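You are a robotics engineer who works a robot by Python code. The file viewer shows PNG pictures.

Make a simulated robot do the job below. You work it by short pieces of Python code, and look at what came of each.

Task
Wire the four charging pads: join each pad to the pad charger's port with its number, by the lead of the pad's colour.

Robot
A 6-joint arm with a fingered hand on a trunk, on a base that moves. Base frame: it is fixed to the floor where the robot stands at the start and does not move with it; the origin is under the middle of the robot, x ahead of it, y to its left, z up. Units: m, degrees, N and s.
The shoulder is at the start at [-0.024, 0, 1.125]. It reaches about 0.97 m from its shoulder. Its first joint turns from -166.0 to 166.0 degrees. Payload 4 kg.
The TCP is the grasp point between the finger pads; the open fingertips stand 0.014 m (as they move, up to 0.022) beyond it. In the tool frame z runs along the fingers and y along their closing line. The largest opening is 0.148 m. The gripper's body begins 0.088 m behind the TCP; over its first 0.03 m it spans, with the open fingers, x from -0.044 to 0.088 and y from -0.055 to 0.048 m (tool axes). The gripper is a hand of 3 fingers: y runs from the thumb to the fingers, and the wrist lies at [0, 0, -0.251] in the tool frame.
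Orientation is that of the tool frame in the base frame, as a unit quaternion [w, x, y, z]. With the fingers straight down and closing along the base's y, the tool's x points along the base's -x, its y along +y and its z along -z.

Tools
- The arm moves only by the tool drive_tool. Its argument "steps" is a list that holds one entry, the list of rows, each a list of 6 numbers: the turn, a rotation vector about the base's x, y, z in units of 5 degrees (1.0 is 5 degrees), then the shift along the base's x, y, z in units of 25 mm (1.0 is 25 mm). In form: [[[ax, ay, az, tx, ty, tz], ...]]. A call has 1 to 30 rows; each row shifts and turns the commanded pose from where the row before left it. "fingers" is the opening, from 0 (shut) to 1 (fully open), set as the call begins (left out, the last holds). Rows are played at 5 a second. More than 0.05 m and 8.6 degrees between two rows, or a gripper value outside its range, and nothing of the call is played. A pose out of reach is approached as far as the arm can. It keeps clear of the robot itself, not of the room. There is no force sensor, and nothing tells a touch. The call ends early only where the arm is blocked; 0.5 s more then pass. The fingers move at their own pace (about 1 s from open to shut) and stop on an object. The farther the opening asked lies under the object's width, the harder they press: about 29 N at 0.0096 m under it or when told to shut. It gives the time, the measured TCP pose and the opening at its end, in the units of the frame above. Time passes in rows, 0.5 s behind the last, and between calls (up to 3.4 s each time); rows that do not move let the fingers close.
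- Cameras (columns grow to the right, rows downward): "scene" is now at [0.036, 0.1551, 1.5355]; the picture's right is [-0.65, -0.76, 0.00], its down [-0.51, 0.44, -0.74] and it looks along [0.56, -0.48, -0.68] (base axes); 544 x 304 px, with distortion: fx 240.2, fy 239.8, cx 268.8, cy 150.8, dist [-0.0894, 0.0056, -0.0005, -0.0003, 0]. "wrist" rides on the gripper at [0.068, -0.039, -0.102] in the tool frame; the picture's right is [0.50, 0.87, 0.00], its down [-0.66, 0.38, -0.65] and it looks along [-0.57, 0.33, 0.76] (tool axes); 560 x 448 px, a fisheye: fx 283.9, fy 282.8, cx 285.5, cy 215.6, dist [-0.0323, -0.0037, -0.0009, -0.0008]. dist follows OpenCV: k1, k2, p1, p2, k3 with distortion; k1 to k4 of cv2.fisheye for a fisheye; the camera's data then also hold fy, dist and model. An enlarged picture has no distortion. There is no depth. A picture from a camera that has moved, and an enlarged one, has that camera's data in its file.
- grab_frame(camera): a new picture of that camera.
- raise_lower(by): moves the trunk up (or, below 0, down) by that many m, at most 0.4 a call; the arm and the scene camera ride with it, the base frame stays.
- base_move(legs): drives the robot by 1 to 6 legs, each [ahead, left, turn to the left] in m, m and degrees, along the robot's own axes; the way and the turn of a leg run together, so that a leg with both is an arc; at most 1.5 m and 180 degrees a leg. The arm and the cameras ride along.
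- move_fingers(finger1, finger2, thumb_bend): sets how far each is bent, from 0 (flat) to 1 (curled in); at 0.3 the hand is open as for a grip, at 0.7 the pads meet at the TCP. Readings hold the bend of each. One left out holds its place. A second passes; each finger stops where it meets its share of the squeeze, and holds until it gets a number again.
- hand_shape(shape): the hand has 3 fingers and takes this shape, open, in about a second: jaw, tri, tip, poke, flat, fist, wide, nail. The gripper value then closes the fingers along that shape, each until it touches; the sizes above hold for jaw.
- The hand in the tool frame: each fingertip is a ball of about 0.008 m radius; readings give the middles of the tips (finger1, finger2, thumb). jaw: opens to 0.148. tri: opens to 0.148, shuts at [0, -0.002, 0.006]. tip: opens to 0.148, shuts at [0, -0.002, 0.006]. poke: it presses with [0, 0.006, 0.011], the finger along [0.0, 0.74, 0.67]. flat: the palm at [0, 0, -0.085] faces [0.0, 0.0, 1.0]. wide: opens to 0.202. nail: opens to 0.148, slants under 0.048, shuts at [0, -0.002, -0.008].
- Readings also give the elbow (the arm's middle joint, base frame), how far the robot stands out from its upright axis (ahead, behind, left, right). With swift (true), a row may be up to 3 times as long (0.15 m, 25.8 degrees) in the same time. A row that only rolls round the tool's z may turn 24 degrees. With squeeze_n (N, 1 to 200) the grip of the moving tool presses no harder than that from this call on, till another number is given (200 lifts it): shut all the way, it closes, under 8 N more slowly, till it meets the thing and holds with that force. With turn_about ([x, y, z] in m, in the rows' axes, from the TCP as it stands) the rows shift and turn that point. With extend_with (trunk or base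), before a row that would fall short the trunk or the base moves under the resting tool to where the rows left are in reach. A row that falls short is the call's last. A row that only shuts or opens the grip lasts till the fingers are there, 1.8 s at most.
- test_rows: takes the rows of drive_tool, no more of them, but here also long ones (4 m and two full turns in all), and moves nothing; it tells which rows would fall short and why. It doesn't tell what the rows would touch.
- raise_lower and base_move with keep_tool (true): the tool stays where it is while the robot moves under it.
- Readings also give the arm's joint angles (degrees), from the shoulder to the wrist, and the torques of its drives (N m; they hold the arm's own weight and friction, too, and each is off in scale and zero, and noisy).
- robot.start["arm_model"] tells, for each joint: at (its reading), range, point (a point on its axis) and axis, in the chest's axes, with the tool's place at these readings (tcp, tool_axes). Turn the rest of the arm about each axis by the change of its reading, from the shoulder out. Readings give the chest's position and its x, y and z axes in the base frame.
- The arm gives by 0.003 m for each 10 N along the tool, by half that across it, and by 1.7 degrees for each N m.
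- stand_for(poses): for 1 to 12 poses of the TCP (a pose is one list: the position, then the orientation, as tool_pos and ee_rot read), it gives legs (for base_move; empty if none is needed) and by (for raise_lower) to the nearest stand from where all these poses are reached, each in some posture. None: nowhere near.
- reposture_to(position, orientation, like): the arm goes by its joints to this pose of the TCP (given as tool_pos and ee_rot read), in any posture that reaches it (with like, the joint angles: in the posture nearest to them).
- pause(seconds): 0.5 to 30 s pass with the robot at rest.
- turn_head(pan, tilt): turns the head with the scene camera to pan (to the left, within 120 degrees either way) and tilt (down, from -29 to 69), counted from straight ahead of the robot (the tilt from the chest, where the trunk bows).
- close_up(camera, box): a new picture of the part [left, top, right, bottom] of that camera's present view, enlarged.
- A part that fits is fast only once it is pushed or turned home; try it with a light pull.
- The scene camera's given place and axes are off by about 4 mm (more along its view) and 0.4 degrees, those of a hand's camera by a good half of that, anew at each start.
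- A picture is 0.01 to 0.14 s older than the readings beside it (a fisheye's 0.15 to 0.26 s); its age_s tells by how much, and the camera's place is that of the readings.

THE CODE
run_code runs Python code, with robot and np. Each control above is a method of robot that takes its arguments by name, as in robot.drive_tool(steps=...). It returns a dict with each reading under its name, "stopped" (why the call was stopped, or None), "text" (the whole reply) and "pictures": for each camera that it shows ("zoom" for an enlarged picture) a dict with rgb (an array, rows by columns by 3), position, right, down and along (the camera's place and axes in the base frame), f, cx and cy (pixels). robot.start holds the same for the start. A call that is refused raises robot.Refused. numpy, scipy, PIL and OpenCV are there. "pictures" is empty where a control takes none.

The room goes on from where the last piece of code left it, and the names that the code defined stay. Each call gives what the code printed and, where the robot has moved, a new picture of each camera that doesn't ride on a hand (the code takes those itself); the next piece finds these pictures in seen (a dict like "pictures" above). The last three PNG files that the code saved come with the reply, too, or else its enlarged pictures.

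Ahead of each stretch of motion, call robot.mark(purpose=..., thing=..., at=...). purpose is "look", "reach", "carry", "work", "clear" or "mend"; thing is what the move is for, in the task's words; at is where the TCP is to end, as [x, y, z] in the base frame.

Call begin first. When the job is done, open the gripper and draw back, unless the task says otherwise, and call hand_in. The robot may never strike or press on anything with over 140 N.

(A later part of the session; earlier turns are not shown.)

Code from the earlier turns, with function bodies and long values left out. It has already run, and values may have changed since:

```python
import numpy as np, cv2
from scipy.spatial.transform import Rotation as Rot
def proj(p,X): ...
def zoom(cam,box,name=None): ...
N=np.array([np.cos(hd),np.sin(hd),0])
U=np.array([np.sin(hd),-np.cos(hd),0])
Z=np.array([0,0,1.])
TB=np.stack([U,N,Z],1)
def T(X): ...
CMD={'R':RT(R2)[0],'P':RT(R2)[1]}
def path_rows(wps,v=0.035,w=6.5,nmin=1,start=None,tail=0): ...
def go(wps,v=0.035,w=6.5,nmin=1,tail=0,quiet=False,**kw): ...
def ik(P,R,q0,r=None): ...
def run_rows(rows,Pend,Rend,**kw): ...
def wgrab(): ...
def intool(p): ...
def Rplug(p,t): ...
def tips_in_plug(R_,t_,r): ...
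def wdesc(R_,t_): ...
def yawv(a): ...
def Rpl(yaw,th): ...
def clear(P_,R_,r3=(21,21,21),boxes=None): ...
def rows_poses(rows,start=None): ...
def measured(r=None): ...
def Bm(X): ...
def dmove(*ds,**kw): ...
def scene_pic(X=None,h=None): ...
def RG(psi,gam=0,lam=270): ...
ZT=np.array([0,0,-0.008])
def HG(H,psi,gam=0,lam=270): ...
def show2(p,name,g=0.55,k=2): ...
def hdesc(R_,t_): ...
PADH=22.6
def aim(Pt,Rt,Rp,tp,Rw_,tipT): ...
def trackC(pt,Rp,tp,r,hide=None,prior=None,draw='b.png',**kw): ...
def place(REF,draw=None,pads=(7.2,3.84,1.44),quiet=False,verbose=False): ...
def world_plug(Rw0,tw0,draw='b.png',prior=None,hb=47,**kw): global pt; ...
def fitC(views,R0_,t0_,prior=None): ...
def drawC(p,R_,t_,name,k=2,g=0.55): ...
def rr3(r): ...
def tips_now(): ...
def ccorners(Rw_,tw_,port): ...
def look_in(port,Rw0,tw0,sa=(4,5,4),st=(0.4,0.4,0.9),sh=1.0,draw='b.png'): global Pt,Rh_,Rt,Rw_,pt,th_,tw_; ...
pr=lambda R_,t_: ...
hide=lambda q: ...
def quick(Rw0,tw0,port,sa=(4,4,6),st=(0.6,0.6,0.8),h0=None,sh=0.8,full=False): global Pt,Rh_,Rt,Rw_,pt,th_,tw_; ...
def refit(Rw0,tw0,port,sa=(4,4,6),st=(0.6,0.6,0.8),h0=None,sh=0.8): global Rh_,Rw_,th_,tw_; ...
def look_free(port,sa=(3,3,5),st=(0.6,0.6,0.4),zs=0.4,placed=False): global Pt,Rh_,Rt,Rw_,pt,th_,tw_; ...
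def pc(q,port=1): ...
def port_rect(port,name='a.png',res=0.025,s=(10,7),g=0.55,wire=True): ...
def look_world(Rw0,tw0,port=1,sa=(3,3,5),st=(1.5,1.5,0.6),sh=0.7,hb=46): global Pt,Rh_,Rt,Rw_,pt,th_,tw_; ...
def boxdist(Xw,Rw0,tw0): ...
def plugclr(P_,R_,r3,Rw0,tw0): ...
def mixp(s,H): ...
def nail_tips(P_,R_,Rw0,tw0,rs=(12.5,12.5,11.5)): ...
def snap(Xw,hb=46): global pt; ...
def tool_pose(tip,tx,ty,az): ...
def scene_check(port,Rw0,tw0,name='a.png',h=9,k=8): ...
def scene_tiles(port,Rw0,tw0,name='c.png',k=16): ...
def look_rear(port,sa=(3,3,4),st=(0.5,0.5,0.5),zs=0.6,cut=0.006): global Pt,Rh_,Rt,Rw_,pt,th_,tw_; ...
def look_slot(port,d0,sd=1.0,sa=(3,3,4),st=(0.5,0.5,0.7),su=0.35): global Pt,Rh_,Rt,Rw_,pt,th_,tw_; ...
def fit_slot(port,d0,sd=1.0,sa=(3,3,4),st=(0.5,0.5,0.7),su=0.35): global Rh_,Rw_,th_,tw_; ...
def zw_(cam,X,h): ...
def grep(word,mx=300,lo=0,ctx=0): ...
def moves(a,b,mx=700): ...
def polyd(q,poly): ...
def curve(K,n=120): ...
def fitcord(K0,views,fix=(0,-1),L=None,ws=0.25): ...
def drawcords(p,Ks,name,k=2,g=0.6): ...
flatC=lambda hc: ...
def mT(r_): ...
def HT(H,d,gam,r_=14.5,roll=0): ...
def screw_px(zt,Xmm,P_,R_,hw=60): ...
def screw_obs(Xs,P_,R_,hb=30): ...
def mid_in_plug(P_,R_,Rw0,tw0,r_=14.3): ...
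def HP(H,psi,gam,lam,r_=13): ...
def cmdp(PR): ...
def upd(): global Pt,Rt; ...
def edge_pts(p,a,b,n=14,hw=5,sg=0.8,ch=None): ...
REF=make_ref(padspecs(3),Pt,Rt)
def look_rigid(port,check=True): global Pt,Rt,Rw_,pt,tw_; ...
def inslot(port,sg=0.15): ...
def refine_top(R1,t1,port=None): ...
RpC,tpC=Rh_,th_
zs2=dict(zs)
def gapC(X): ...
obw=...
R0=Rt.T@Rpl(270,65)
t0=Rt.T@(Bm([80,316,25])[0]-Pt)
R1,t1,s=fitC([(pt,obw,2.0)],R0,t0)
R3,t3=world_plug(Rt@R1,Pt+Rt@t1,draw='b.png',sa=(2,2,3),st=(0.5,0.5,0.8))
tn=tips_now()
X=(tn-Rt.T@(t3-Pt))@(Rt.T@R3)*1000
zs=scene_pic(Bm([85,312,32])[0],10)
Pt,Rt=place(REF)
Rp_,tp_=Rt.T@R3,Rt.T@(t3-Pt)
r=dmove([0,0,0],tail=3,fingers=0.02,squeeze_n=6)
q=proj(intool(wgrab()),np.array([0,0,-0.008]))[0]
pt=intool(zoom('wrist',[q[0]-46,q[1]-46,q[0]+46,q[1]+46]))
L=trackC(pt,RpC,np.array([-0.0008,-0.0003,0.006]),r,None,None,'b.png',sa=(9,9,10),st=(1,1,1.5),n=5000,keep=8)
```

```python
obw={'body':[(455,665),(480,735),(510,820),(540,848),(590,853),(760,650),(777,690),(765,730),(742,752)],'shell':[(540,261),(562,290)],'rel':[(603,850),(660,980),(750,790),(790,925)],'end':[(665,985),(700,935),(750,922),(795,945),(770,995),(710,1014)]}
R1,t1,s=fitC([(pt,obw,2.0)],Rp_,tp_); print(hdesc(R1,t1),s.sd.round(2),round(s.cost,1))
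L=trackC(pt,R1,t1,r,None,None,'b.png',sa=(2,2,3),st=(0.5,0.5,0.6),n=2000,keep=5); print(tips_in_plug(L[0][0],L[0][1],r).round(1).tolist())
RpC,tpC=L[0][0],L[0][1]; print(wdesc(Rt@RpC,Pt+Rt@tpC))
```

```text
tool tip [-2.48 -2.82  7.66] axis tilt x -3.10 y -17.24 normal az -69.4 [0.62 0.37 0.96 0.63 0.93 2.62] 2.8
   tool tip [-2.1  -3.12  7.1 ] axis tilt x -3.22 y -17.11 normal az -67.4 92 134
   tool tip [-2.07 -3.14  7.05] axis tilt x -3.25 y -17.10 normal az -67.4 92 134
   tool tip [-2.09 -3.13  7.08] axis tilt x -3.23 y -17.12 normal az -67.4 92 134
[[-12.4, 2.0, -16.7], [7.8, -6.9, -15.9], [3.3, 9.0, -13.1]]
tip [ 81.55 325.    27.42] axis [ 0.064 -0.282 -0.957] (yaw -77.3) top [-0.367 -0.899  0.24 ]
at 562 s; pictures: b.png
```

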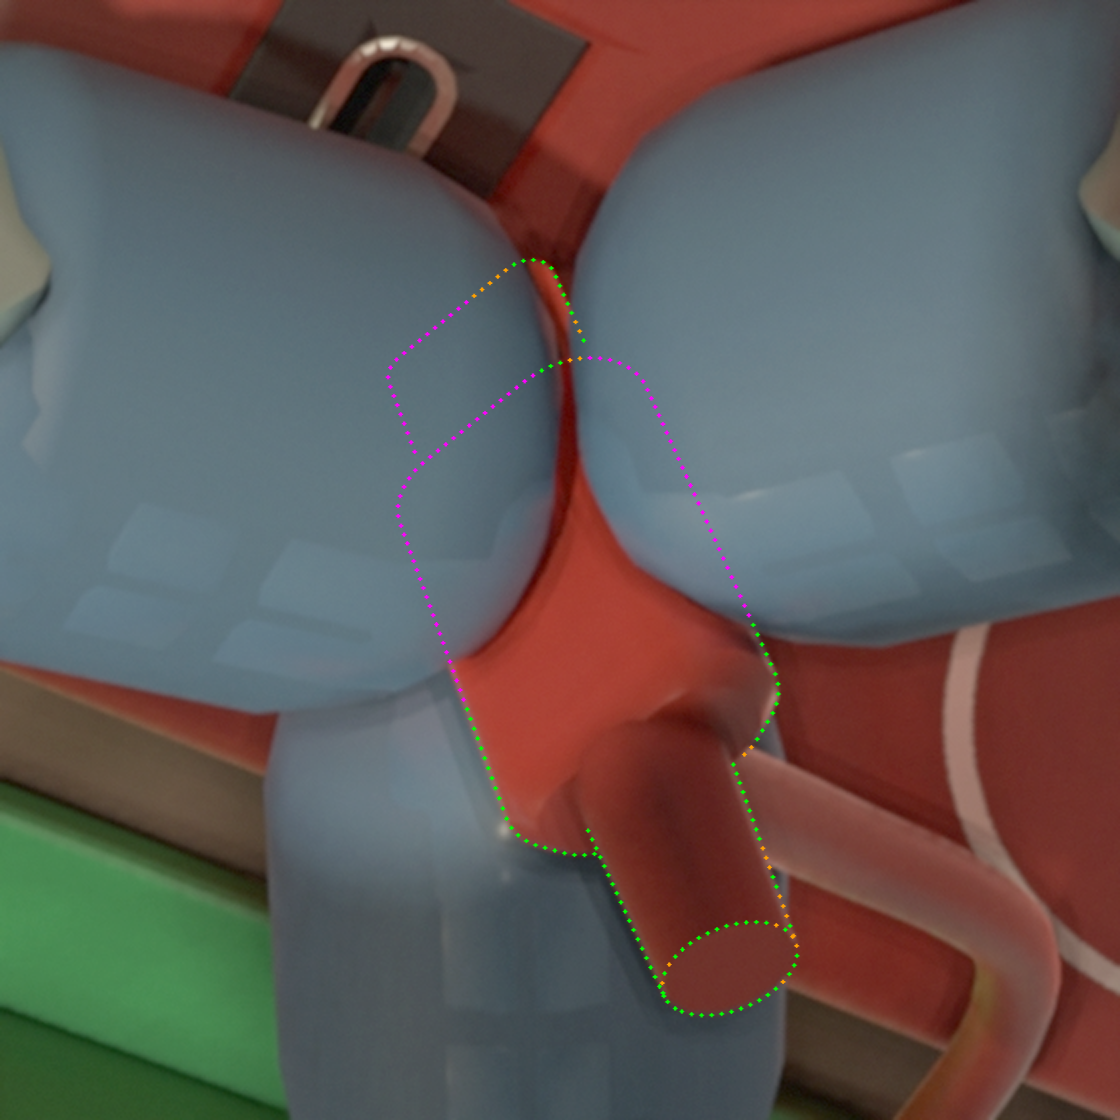

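```python
OFc=TB@np.array([1.3,-1.0,-0.6])/1000
Rg_=RG(125,0,0); Pg_=Bm([44.0,275.0,0.9])[0]-Rg_@tpC; Hg=T(Pg_+Rg_@ZT)*1000; print(Hg.round(1),(T(Pg_+Rg_@(tpC-RpC[:,2]*0.0245))*1000).round(1),clear(Pg_,Rg_,(12,12,9)),clear(Pg_,Rg_,(17,17,17)))
def HGc(H,psi,gam=0,lam=0): P_,R_=HG(H,psi,gam,lam); return P_-OFc,R_
wps=[HGc([68,308,45],142),HGc([50,284,42],129),HGc(Hg+[0,-1,12],125),HGc(Hg,125)]
rows=path_rows(wps,v=0.011,w=6,tail=2); print(len(rows))
for P_,R_ in rows_poses(rows)[:-2]: print((T(P_+OFc+R_@tpC)*1000).round(1),clear(P_+OFc,R_,(12,12,9)))
```

```text
[ 43.4 278.7  16. ] [ 45.8 282.1  24.3] {'pad3': (6.7, 1), 'flange3L': (9.7, 5), 'table': 7.4} {'pad3': (6.7, 0), 'flange3L': (8.7, 2), 'table': 7.4}
11
[ 79.6 321.1  27.4] {'pad3': (11.2, 38), 'table': 33.8}
[ 74.6 312.8  28.7] {'pad3': (12.5, 38), 'table': 35.1}
[ 68.5 303.5  29.3] {'pad3': (13.2, 19), 'table': 35.8}
[ 61.9 294.6  28.7] {'pad3': (12.6, 0), 'table': 35.2}
[ 55.2 286.   27.4] {'pad3': (12.0, 0), 'table': 33.9}
[ 49.4 279.2  22.9] {'pad3': (11.2, 0), 'table': 29.4}
[ 45.5 275.5  14.2] {'pad3': (9.0, 0), 'table': 20.7}
[ 44.  274.6   5.2] {'pad3': (7.2, 1), 'flange3L': (14.0, 5), 'table': 11.7}
[ 44.  275.    0.9] {'pad3': (6.7, 1), 'flange3L': (9.7, 5), 'table': 7.4}
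at 562 s; pictures: none, as the robot has not moved
```

```python
robot.mark(purpose='mend',thing="red lead's small plug: stand it at pad 3's corner to grip it higher",at=[float(x) for x in wps[-1][0]])
r=run_rows(rows,*wps[-1])
r=dmove([0,0,0],[0.3,0.8,1.5],[0.4,1.0,2.0],tail=3,fingers=0.14,squeeze_n=200)
Pm0,Rt=measured(); off=OFc.copy(); Pt0=Pt=0.5*(CMD['P']+off)+0.5*(Pm0+TB@np.array([0,-2.3,0])/1000); off=Pt-CMD['P']
q=proj(intool(wgrab()),np.array([0,0.002,-0.004]))[0]; pt=intool(zoom('wrist',[q[0]-46,q[1]-46,q[0]+46,q[1]+46])); show2(pt,'b.png',0.6,2); show2(wgrab(),'a.png',0.7,2)
zs=scene_pic(Bm([60,280,20])[0],12); zs['position']=zs2['position']; show2(zs,'c.png',0.7,2)
```

```text
t 563.9 tcp(T) [ 43.2883 281.3201   6.9   ] err mm(T) [ 1.1742  1.6051 -1.6967] rot err [ 0.2255 -0.2594  0.1577] stopped None
 bend [0.73, 0.72, 0.63] tips [[0.0104, 0.0044, -0.0075], [-0.011, 0.0051, -0.0076], [-0.0011, -0.0084, -0.0082]] 
 q [-16.7, 63.5, 0.0, 51.9, -3.0, 57.3, 42.9] tau [0.56, -26.35, 0.31, -6.16, 0.06, -0.31, -0.1]
t 565.9 tcp(T) [ 44.8208 283.1481  11.1   ] err mm(T) [ 2.0067  1.6331 -0.9967] rot err [ 0.2255 -0.2594  0.1577] stopped None
 bend [0.7, 0.7, 0.57] tips [[0.0164, 0.0087, -0.0081], [-0.0159, 0.0088, -0.0076], [-0.0005, -0.0183, -0.008]] 
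 q [-16.6, 63.5, 0.0, 51.4, -2.9, 57.9, 42.7] tau [0.37, -26.4, 0.37, -6.24, -0.09, -0.29, -0.11]
at 566 s; pictures: scene, b.png, a.png, c.png
```

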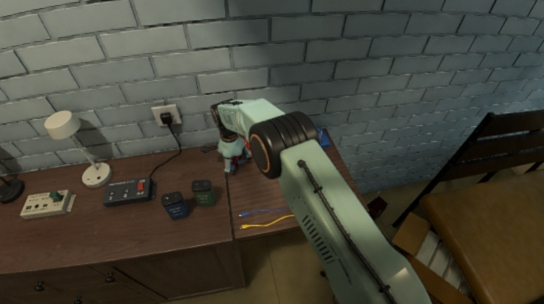

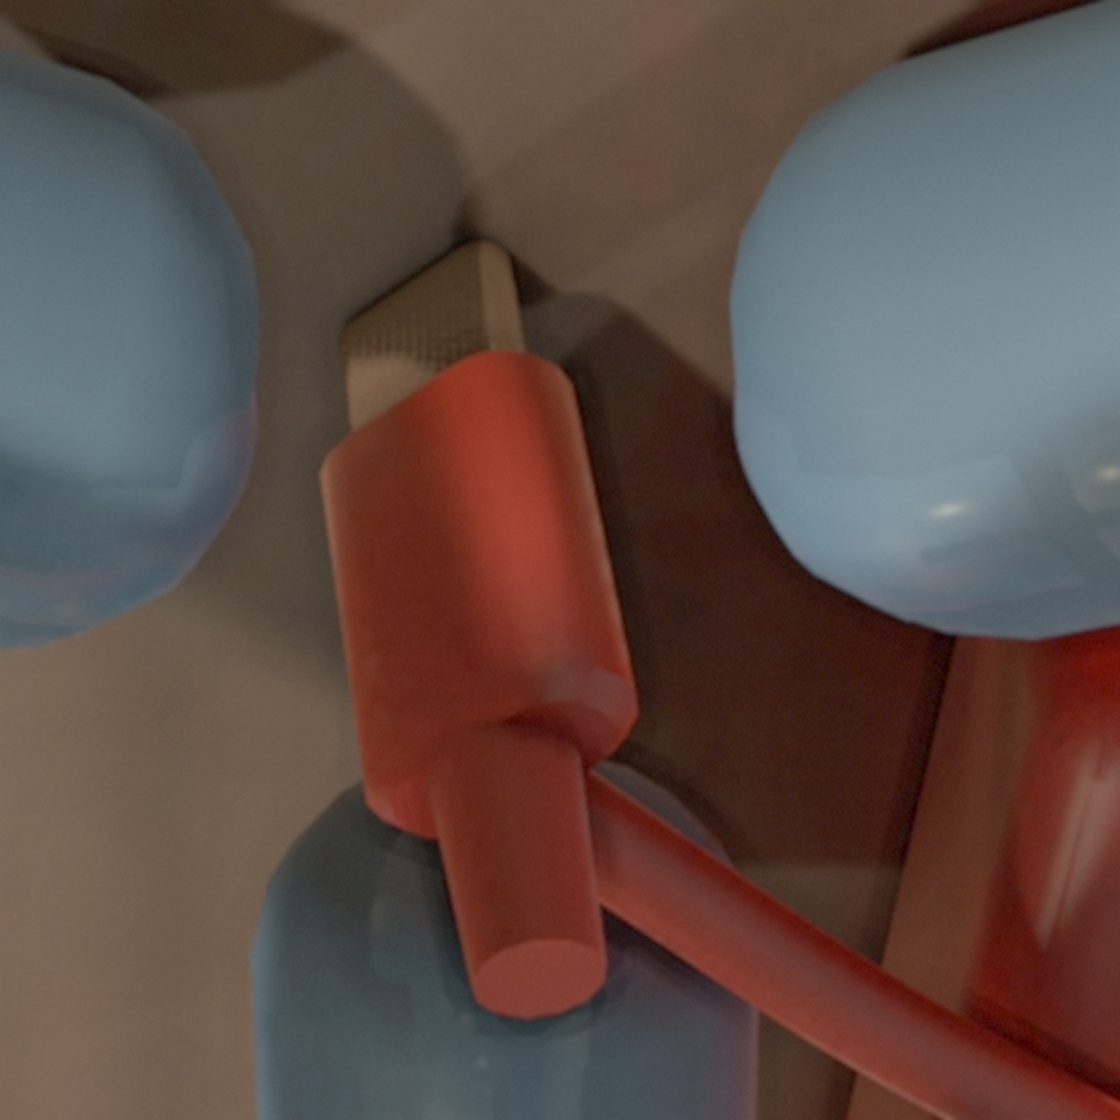

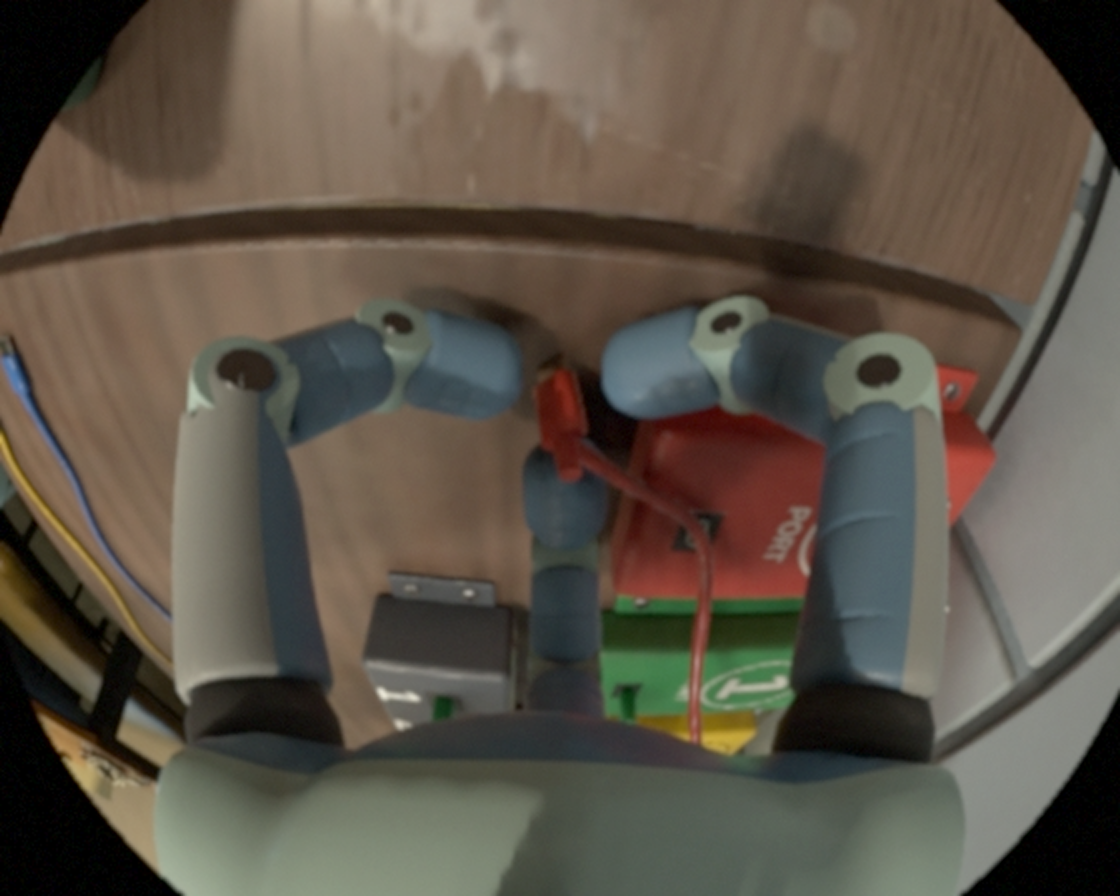

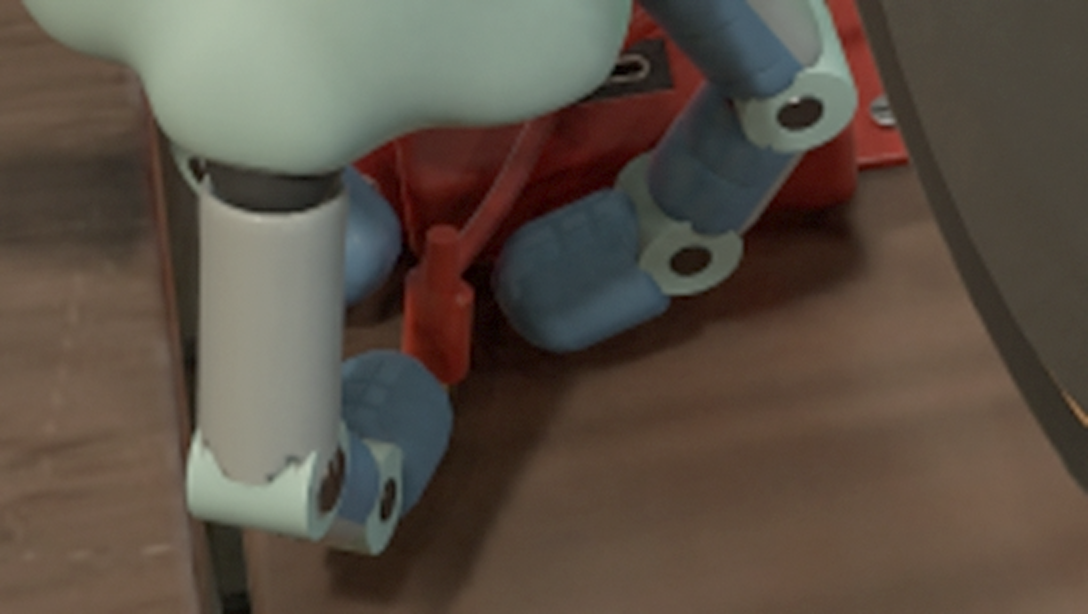

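```python
obw={'body':[(320,475),(340,620),(365,800),(400,830),(430,839),(636,715),(605,550),(572,380),(540,356),(490,350),(400,405)],'shell':[(342,330),(410,278),(480,240),(510,255),(520,320),(348,400)],'rel':[(445,860),(470,975),(592,830),(604,950)],'end':[(473,990),(510,948),(560,940),(606,970),(570,1008),(520,1018)]}
R1,t1,s=fitC([(pt,obw,2.0)],RpC,tpC+np.array([0,0,0.005])); print(hdesc(R1,t1),s.sd.round(2),round(s.cost,1))
R3,t3=world_plug(Rt@R1,Pt+Rt@t1,draw='b.png',sa=(2,2,3),st=(0.5,0.5,0.8))
tn=tips_now(); X=(tn-Rt.T@(t3-Pt))@(Rt.T@R3)*1000; print(X.round(1).tolist(),gapC(X),((Pt+Rt@ZT-t3)@R3*1000).round(1),(tn*1000).round(1).tolist())
```

```text
tool tip [-1.33 -3.53 11.28] axis tilt x 4.93 y -12.47 normal az -67.8 [0.42 0.22 0.74 0.46 0.67 1.92] 2.0
   tool tip [-1.23 -3.56 10.88] axis tilt x 4.36 y -12.09 normal az -68.0 180 229
   tool tip [-1.23 -3.56 10.88] axis tilt x 4.36 y -12.09 normal az -68.1 180 229
   tool tip [-1.23 -3.57 10.87] axis tilt x 4.36 y -12.09 normal az -68.1 180 229
tip [ 44.13 276.97   0.4 ] axis [-0.153 -0.154 -0.976] (yaw -134.7) top [-0.712 -0.668  0.217]
[[-20.9, -3.0, -19.2], [8.8, -14.5, -21.7], [4.3, 16.6, -14.6]] [7.6 4.8 5.6] [ -2.3   1.4 -19.1] [[15.6, 10.9, -7.0], [-16.4, 10.8, -7.1], [-0.3, -17.1, -7.1]]
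at 566 s; pictures: scene, b.png
```

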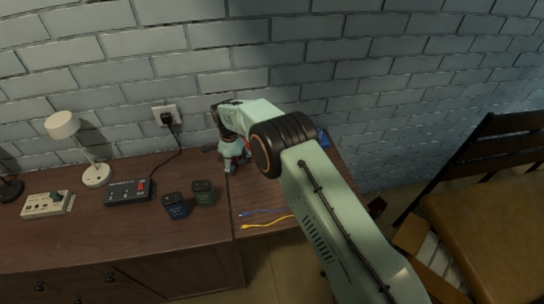

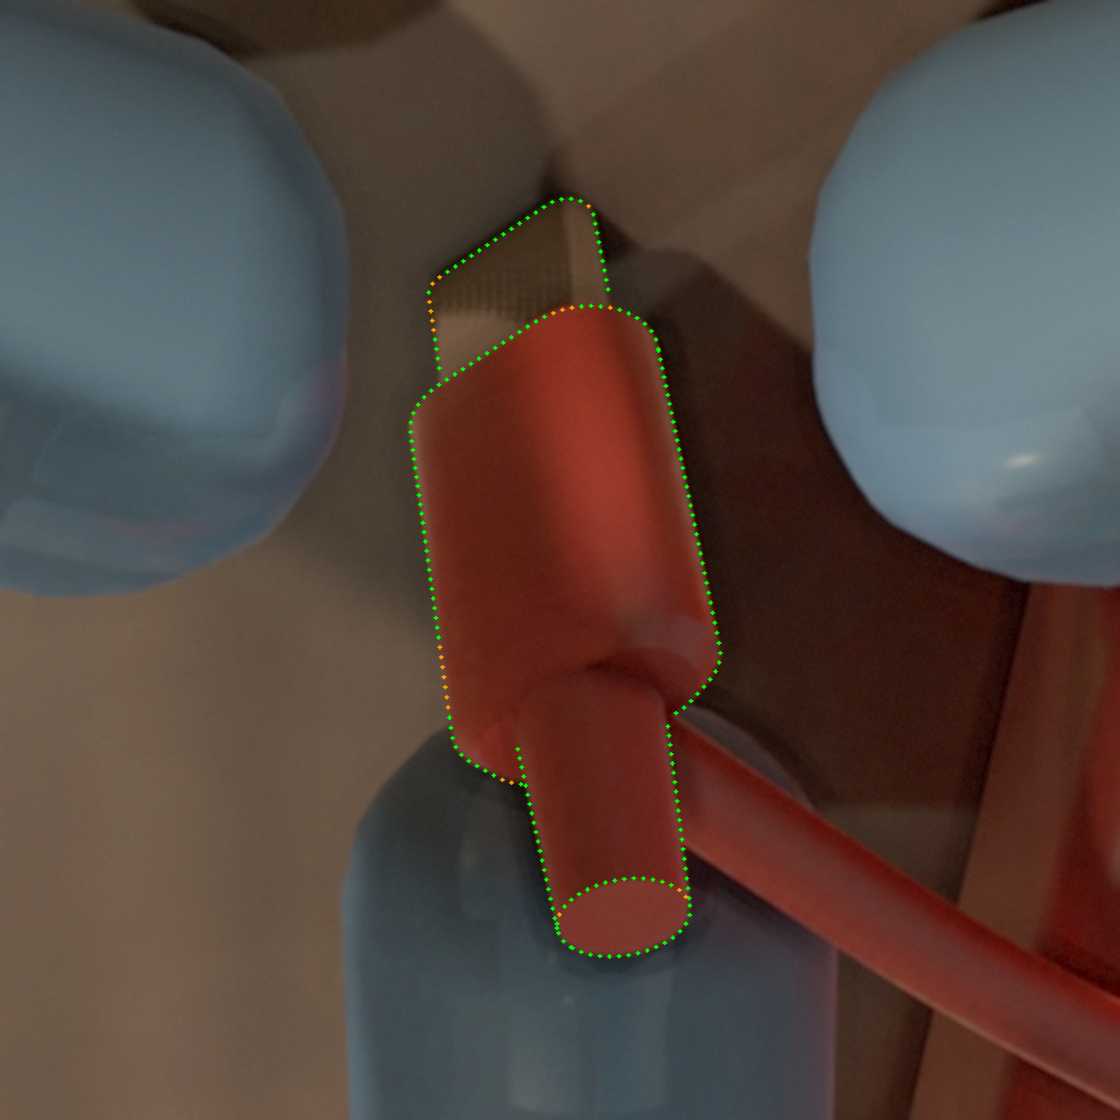

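```python
dR=Rt@CMD['R'].T
Hg=T(t3+R3@np.array([-0.8,0.3,-20.6])/1000)*1000; g=HG(Hg,123,10,45); print(Hg.round(1),clear(*g,(18.5,)*3),nail_tips(*g,R3,t3,(18.5,)*3))
robot.mark(purpose='reach',thing="red lead's small plug",at=[float(x) for x in g[0]])
r=go([cmdp(g)],v=0.003,w=4,tail=2); upd()
R4,t4=world_plug(R3,t3,draw=None,sa=(2,2,3),st=(1,1,1)); m=((Pt+Rt@ZT-t4)@R4*1000); print(m.round(1))
d=(R4@(np.array([-0.8,0.3,-20.5])-m))@TB; print(d.round(2))
```

```text
[ 46.5 280.5  20.6] {'pad3': (2.5, 0), 'flange3L': (10.1, 1), 'table': 9.6} [[-19.0, -3.0, -20.8], [11.2, -13.8, -21.2], [5.5, 17.7, -19.8]]
t 567.4 tcp(T) [ 45.0681 281.6552  10.6   ] err mm(T) [ 1.1878  1.2698 -2.8916] rot err [-0.0887 -0.3507 -0.0988] stopped None
 bend [0.7, 0.7, 0.57] tips [[0.0164, 0.0087, -0.0081], [-0.0159, 0.0088, -0.0076], [-0.0005, -0.0183, -0.008]] 
 q [-13.3, 69.3, 0.0, 39.1, 7.2, 70.1, 37.5] tau [0.87, -26.65, 0.66, -6.65, 0.15, -0.02, -0.08]
   tool tip [-0.79 -0.35 12.93] axis tilt x 1.13 y -2.52 normal az -69.9 158 215
   tool tip [-0.8  -0.35 12.93] axis tilt x 1.13 y -2.52 normal az -69.9 158 215
   tool tip [-0.81 -0.35 12.98] axis tilt x 1.19 y -2.56 normal az -69.8 157 215
tip [ 44.1  277.04  -0.96] axis [-0.159 -0.157 -0.975] (yaw -135.3) top [-0.719 -0.659  0.223]
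[ -0.9   0.9 -20.9]
[ 0.5   0.26 -0.53]
at 567 s; pictures: scene, 2771_zoom.png
```

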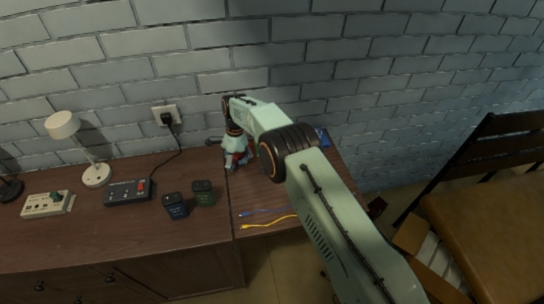

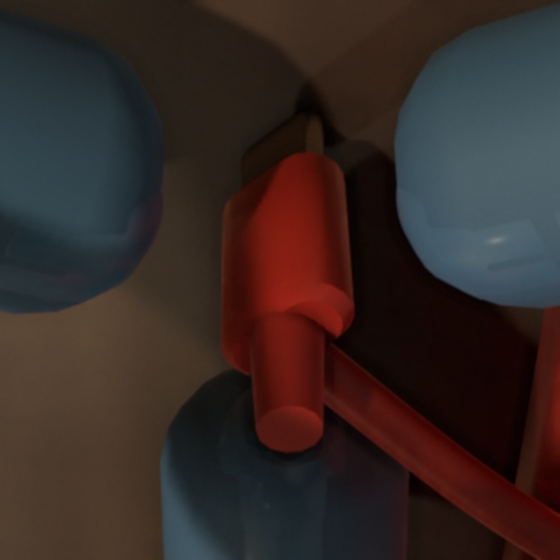

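```python
r=dmove([0.4,0.2,-1.0],tail=3,fingers=0.02,squeeze_n=6)
robot.mark(purpose='carry',thing="red lead's small plug back to pad 3's port",at=[float(x) for x in HG([79,318.5,PADH+24],180,0)[0]])
H1=T(CMD['P']+CMD['R']@ZT)*1000
wps=[HG(H1+[0.5,0,14],125,8,45),HG(H1+[5,5,29],138,3,45),HGc([66,304,52],160),HGc([77.5,317.5,49],180)]
r=go(wps,v=0.009,w=7,tail=3,fingers=0.0,squeeze_n=22); TAU0=r['joint torques']
Pt,Rt=place(REF)
q=proj(intool(wgrab()),np.array([0,0,-0.001]))[0]; pt=intool(zoom('wrist',[q[0]-46,q[1]-46,q[0]+46,q[1]+46]))
Rp0=Rot.from_rotvec([0,0,np.radians(30)]).as_matrix()@Rplug(np.array([0,0,1.]),np.array([0,-1.,0]))
L=trackC(pt,Rp0,np.array([-0.001,-0.0005,0.012]),r,None,None,'b.png',sa=(5,5,7),st=(1,1,1.0),n=5000,keep=8); print(tips_in_plug(L[0][0],L[0][1],r).round(1).tolist(),rr3(r))
show2(wgrab(),'a.png',0.7,2); show2(pt,'c.png',0.6,2)
```

```text
t 568.7 tcp(T) [ 45.302  280.8901  11.5   ] err mm(T) [ 1.0217  0.3047 -0.9916] rot err [-0.0154 -0.4382 -0.098 ] stopped None
 bend [0.74, 0.73, 0.61] tips [[0.0079, 0.0049, -0.0094], [-0.0086, 0.0052, -0.0087], [-0.0003, -0.0126, -0.0081]] 
 q [-13.3, 69.4, 0.0, 39.1, 7.2, 70.0, 37.5] tau [0.36, -27.12, 0.34, -6.22, 0.12, -0.08, -0.07]
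t 571.8 tcp(T) [ 78.2659 320.143   41.6   ] err mm(T) [2.0659 1.643  0.    ] rot err [-0.084  -0.2132 -0.3375] stopped None
 bend [0.74, 0.73, 0.62] tips [[0.0084, 0.0048, -0.0081], [-0.0091, 0.0047, -0.0073], [0.0007, -0.0103, -0.0077]] 
 q [-13.1, 67.7, 0.0, 36.9, -2.1, 68.2, -16.0] tau [0.48, -27.8, 0.11, -6.66, -0.07, -0.23, -0.02]
place: true-read [-0.57 -2.99 -0.11] true-cmd [ 1.49 -1.34 -0.11] rot [-0.01 -0.05  0.07] sd [0.13 0.2  0.33]
    [('port', 0.89, [0.01, -0.0]), ('screw', 0.97, [-0.07, -0.03]), ('flange', 0.98, [0.03, 0.05])]
   tool tip [-0.92 -0.65 12.33] axis tilt x 6.18 y 1.73 normal az -59.9 96 128
   tool tip [-0.91 -0.65 12.32] axis tilt x 6.16 y 1.74 normal az -59.8 96 128
   tool tip [-0.85 -0.65 12.26] axis tilt x 6.20 y 1.79 normal az -59.8 96 128
[[-12.9, 0.5, -19.1], [2.2, -8.2, -20.2], [1.3, 9.7, -20.0]] [ 9.7 10.2 10.3]
at 572 s; pictures: scene, b.png, a.png, c.png
```

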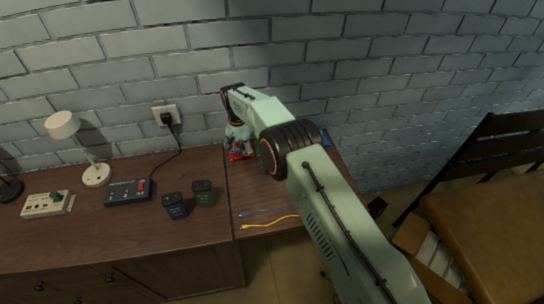

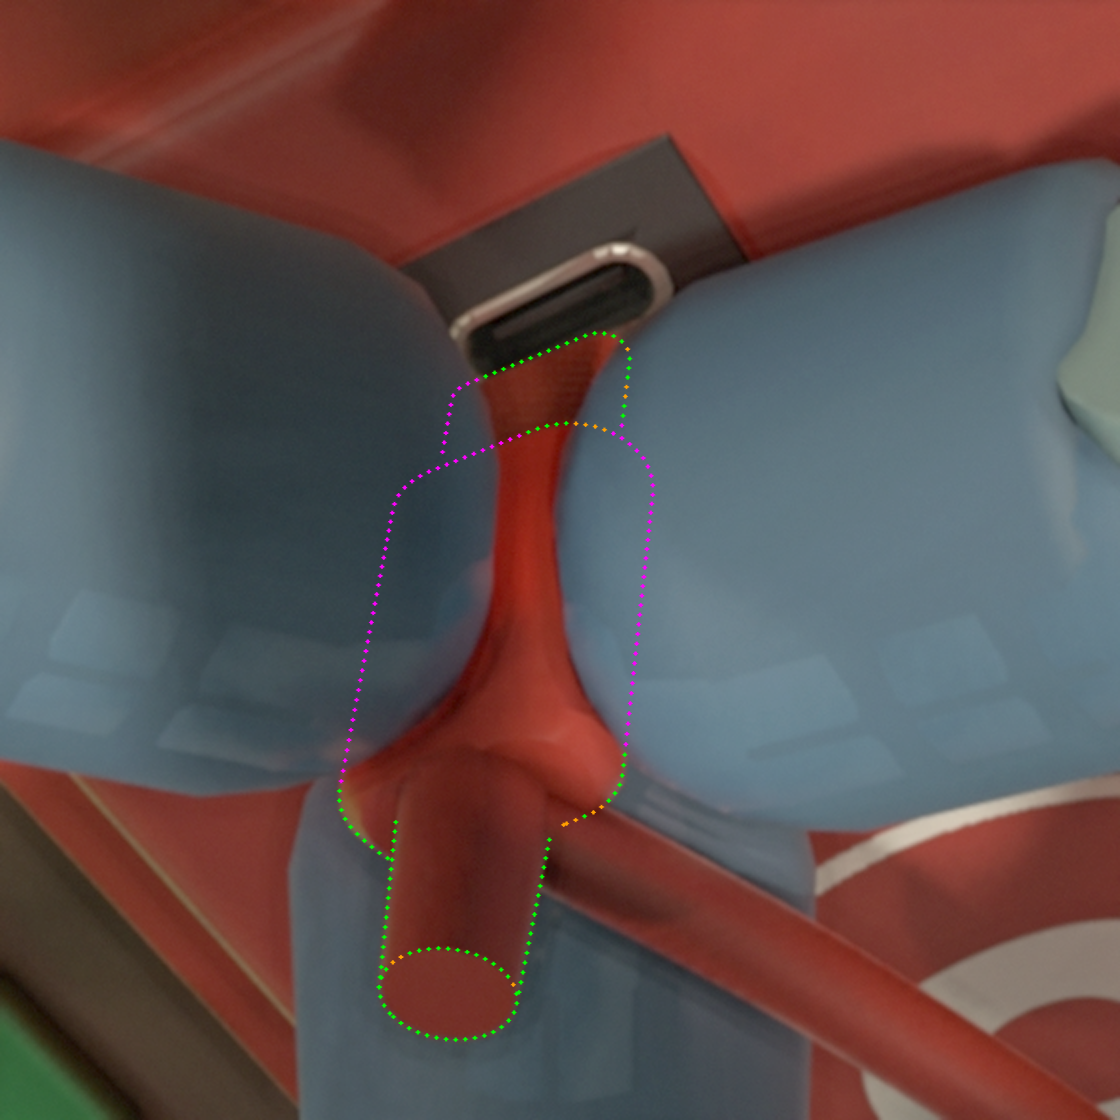

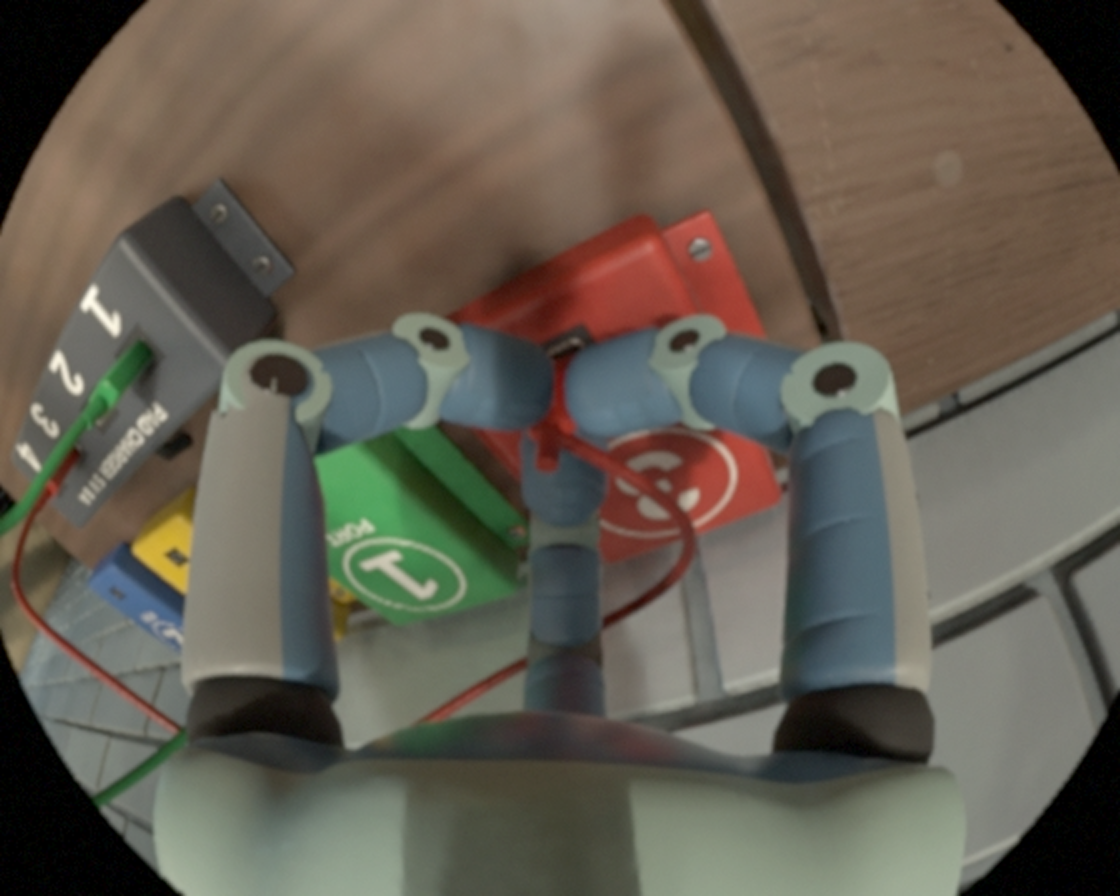

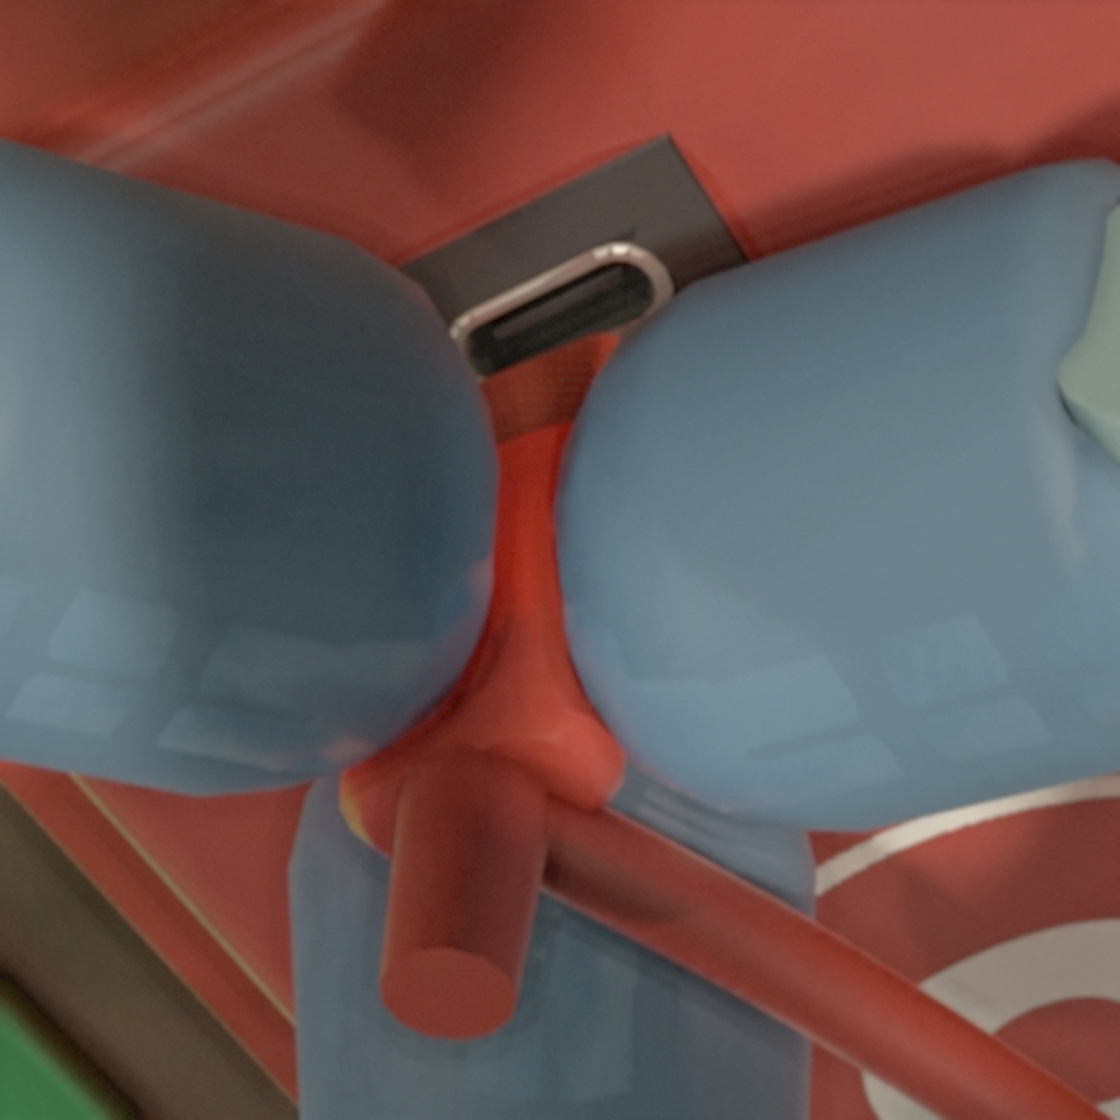

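```python
RpC,tpC=L[0][0],L[0][1]; print(wdesc(Rt@RpC,Pt+Rt@tpC))
def RleanC(sl_,tw=0,th=0,face=270):
    """sl_>0: rear to the left; th>0: rear toward the robot; tw: twist anticlockwise"""
    return Rot.from_rotvec(Z*np.radians(tw)).as_matrix()@Rot.from_rotvec(-N*np.radians(sl_)).as_matrix()@Rot.from_rotvec(U*np.radians(th)).as_matrix()@Rplug(-Z,yawv(face))
Rg_=RleanC(2.0,0.5); print(Rg_[:,2]@TB)
hov=aim(Pt,Rt,RpC,tpC,Rg_,[79.1,318.4,PADH+2.0]); print(ik(*hov,r['joint angles']),hov[1][:,2]@TB)
robot.mark(purpose='work',thing="red lead's small plug into pad 3",at=[float(x) for x in hov[0]-Z*0.009])
r=go([hov],v=0.003,w=3,tail=3); TAU0=r['joint torques']
look_rigid(3)
```

```text
tip [ 78.88 317.02  29.16] axis [-0.103 -0.03  -0.994] (yaw -163.6) top [-0.002 -1.     0.031]
[ 0.0349  0.0003 -0.9994]
(array([-16.1,  68.7,   0. ,  36.1, -10.9,  68.7, -10.8]), 0.0) [ 0.1371  0.0318 -0.99  ]
t 573.6 tcp(T) [ 75.6547 319.4492  36.3   ] err mm(T) [ 0.9122 -0.0221 -0.4551] rot err [-0.0113 -0.183  -0.2949] stopped None
 bend [0.74, 0.73, 0.62] tips [[0.0084, 0.0048, -0.0081], [-0.0091, 0.0047, -0.0073], [0.0007, -0.0103, -0.0077]] 
 q [-16.1, 68.9, 0.0, 35.9, -11.2, 68.7, -10.5] tau [-0.36, -26.88, 0.75, -6.87, -0.14, -0.13, -0.1]
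true-cmd [ 1.7  -1.57 -0.36] tip-port [ 0.3  -0.31  1.76] s [ 0.034  0.001 -0.999] (yaw 1.9) top [ 0.01  -1.    -0.001] force [0. 0. 0.] [ 9.7 10.2 10.3]
at 574 s; pictures: scene, b.png, a.png
```

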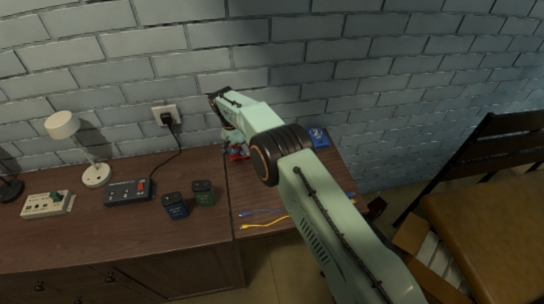

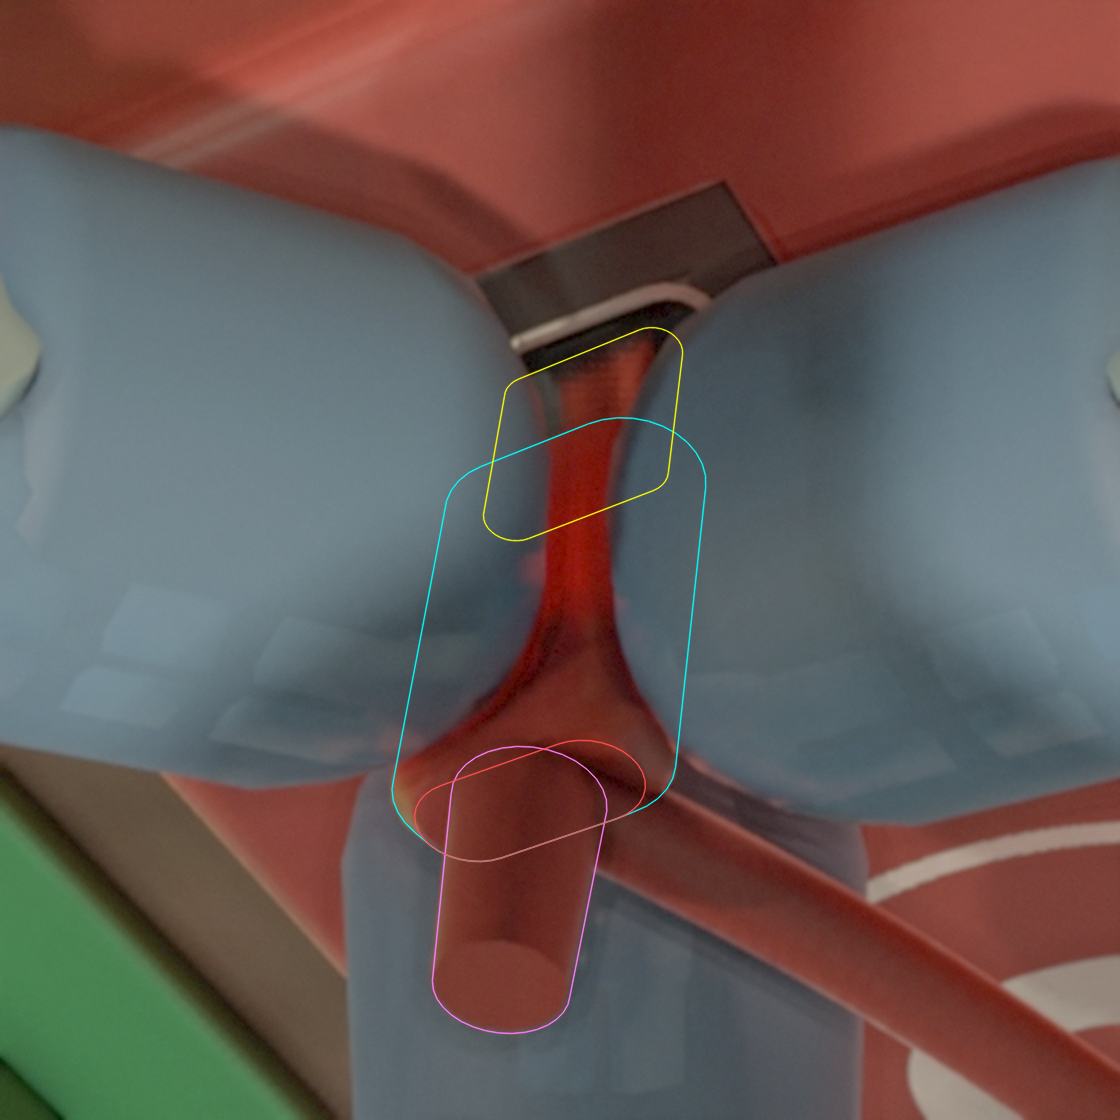

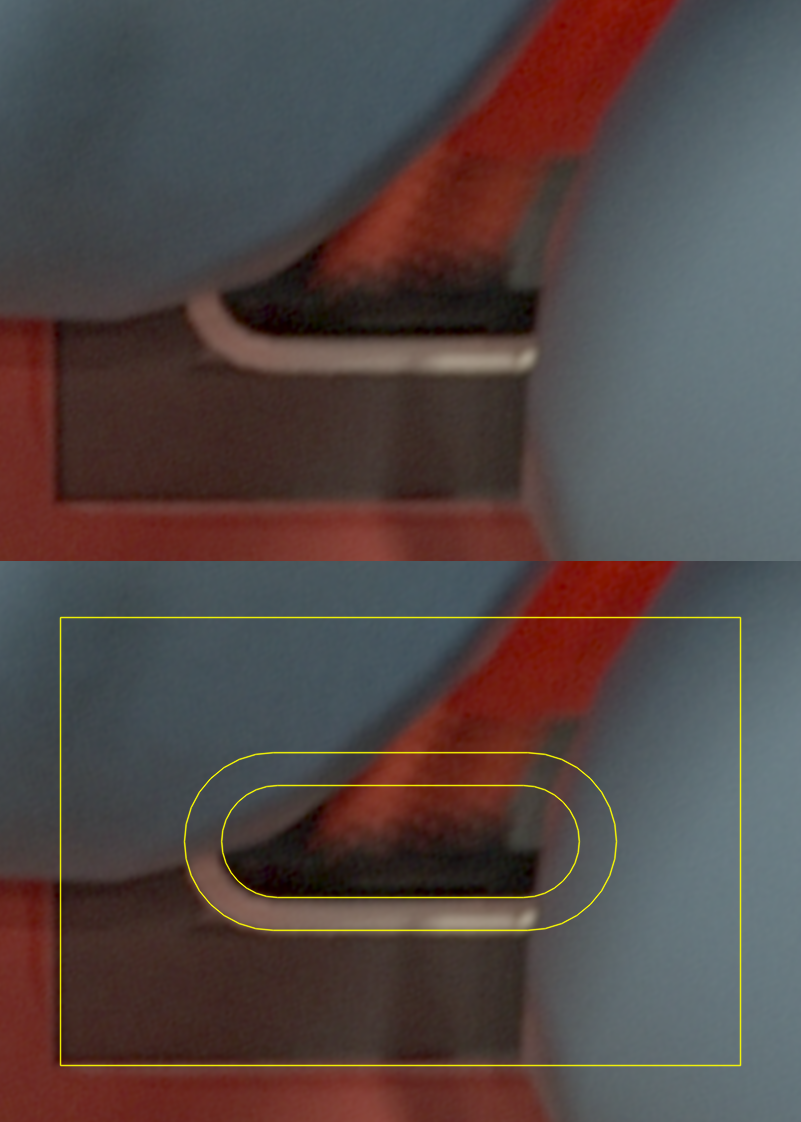

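```python
r=dmove([-0.15,0.1,-1.0],[0,0,-1.1],tail=3)
look_rigid(3)
```

```text
t 574.7 tcp(T) [ 75.0833 320.6339  34.7   ] err mm(T) [0.4909 1.0626 0.0449] rot err [-0.0113 -0.183  -0.2949] stopped None
 bend [0.74, 0.73, 0.62] tips [[0.0084, 0.0048, -0.0081], [-0.0091, 0.0047, -0.0073], [0.0007, -0.0103, -0.0077]] 
 q [-16.1, 69.1, 0.0, 35.6, -11.2, 68.7, -10.5] tau [0.64, -27.34, 0.57, -6.82, -0.16, -0.2, -0.15]
true-cmd [ 0.78 -1.67  0.26] tip-port [-0.78 -0.32  0.27] s [ 0.034  0.001 -0.999] (yaw 1.5) top [ 0.01  -1.    -0.001] force [ 0.7 -0.6  0.3] [ 9.7 10.2 10.3]
at 575 s; pictures: scene, b.png, a.png
```

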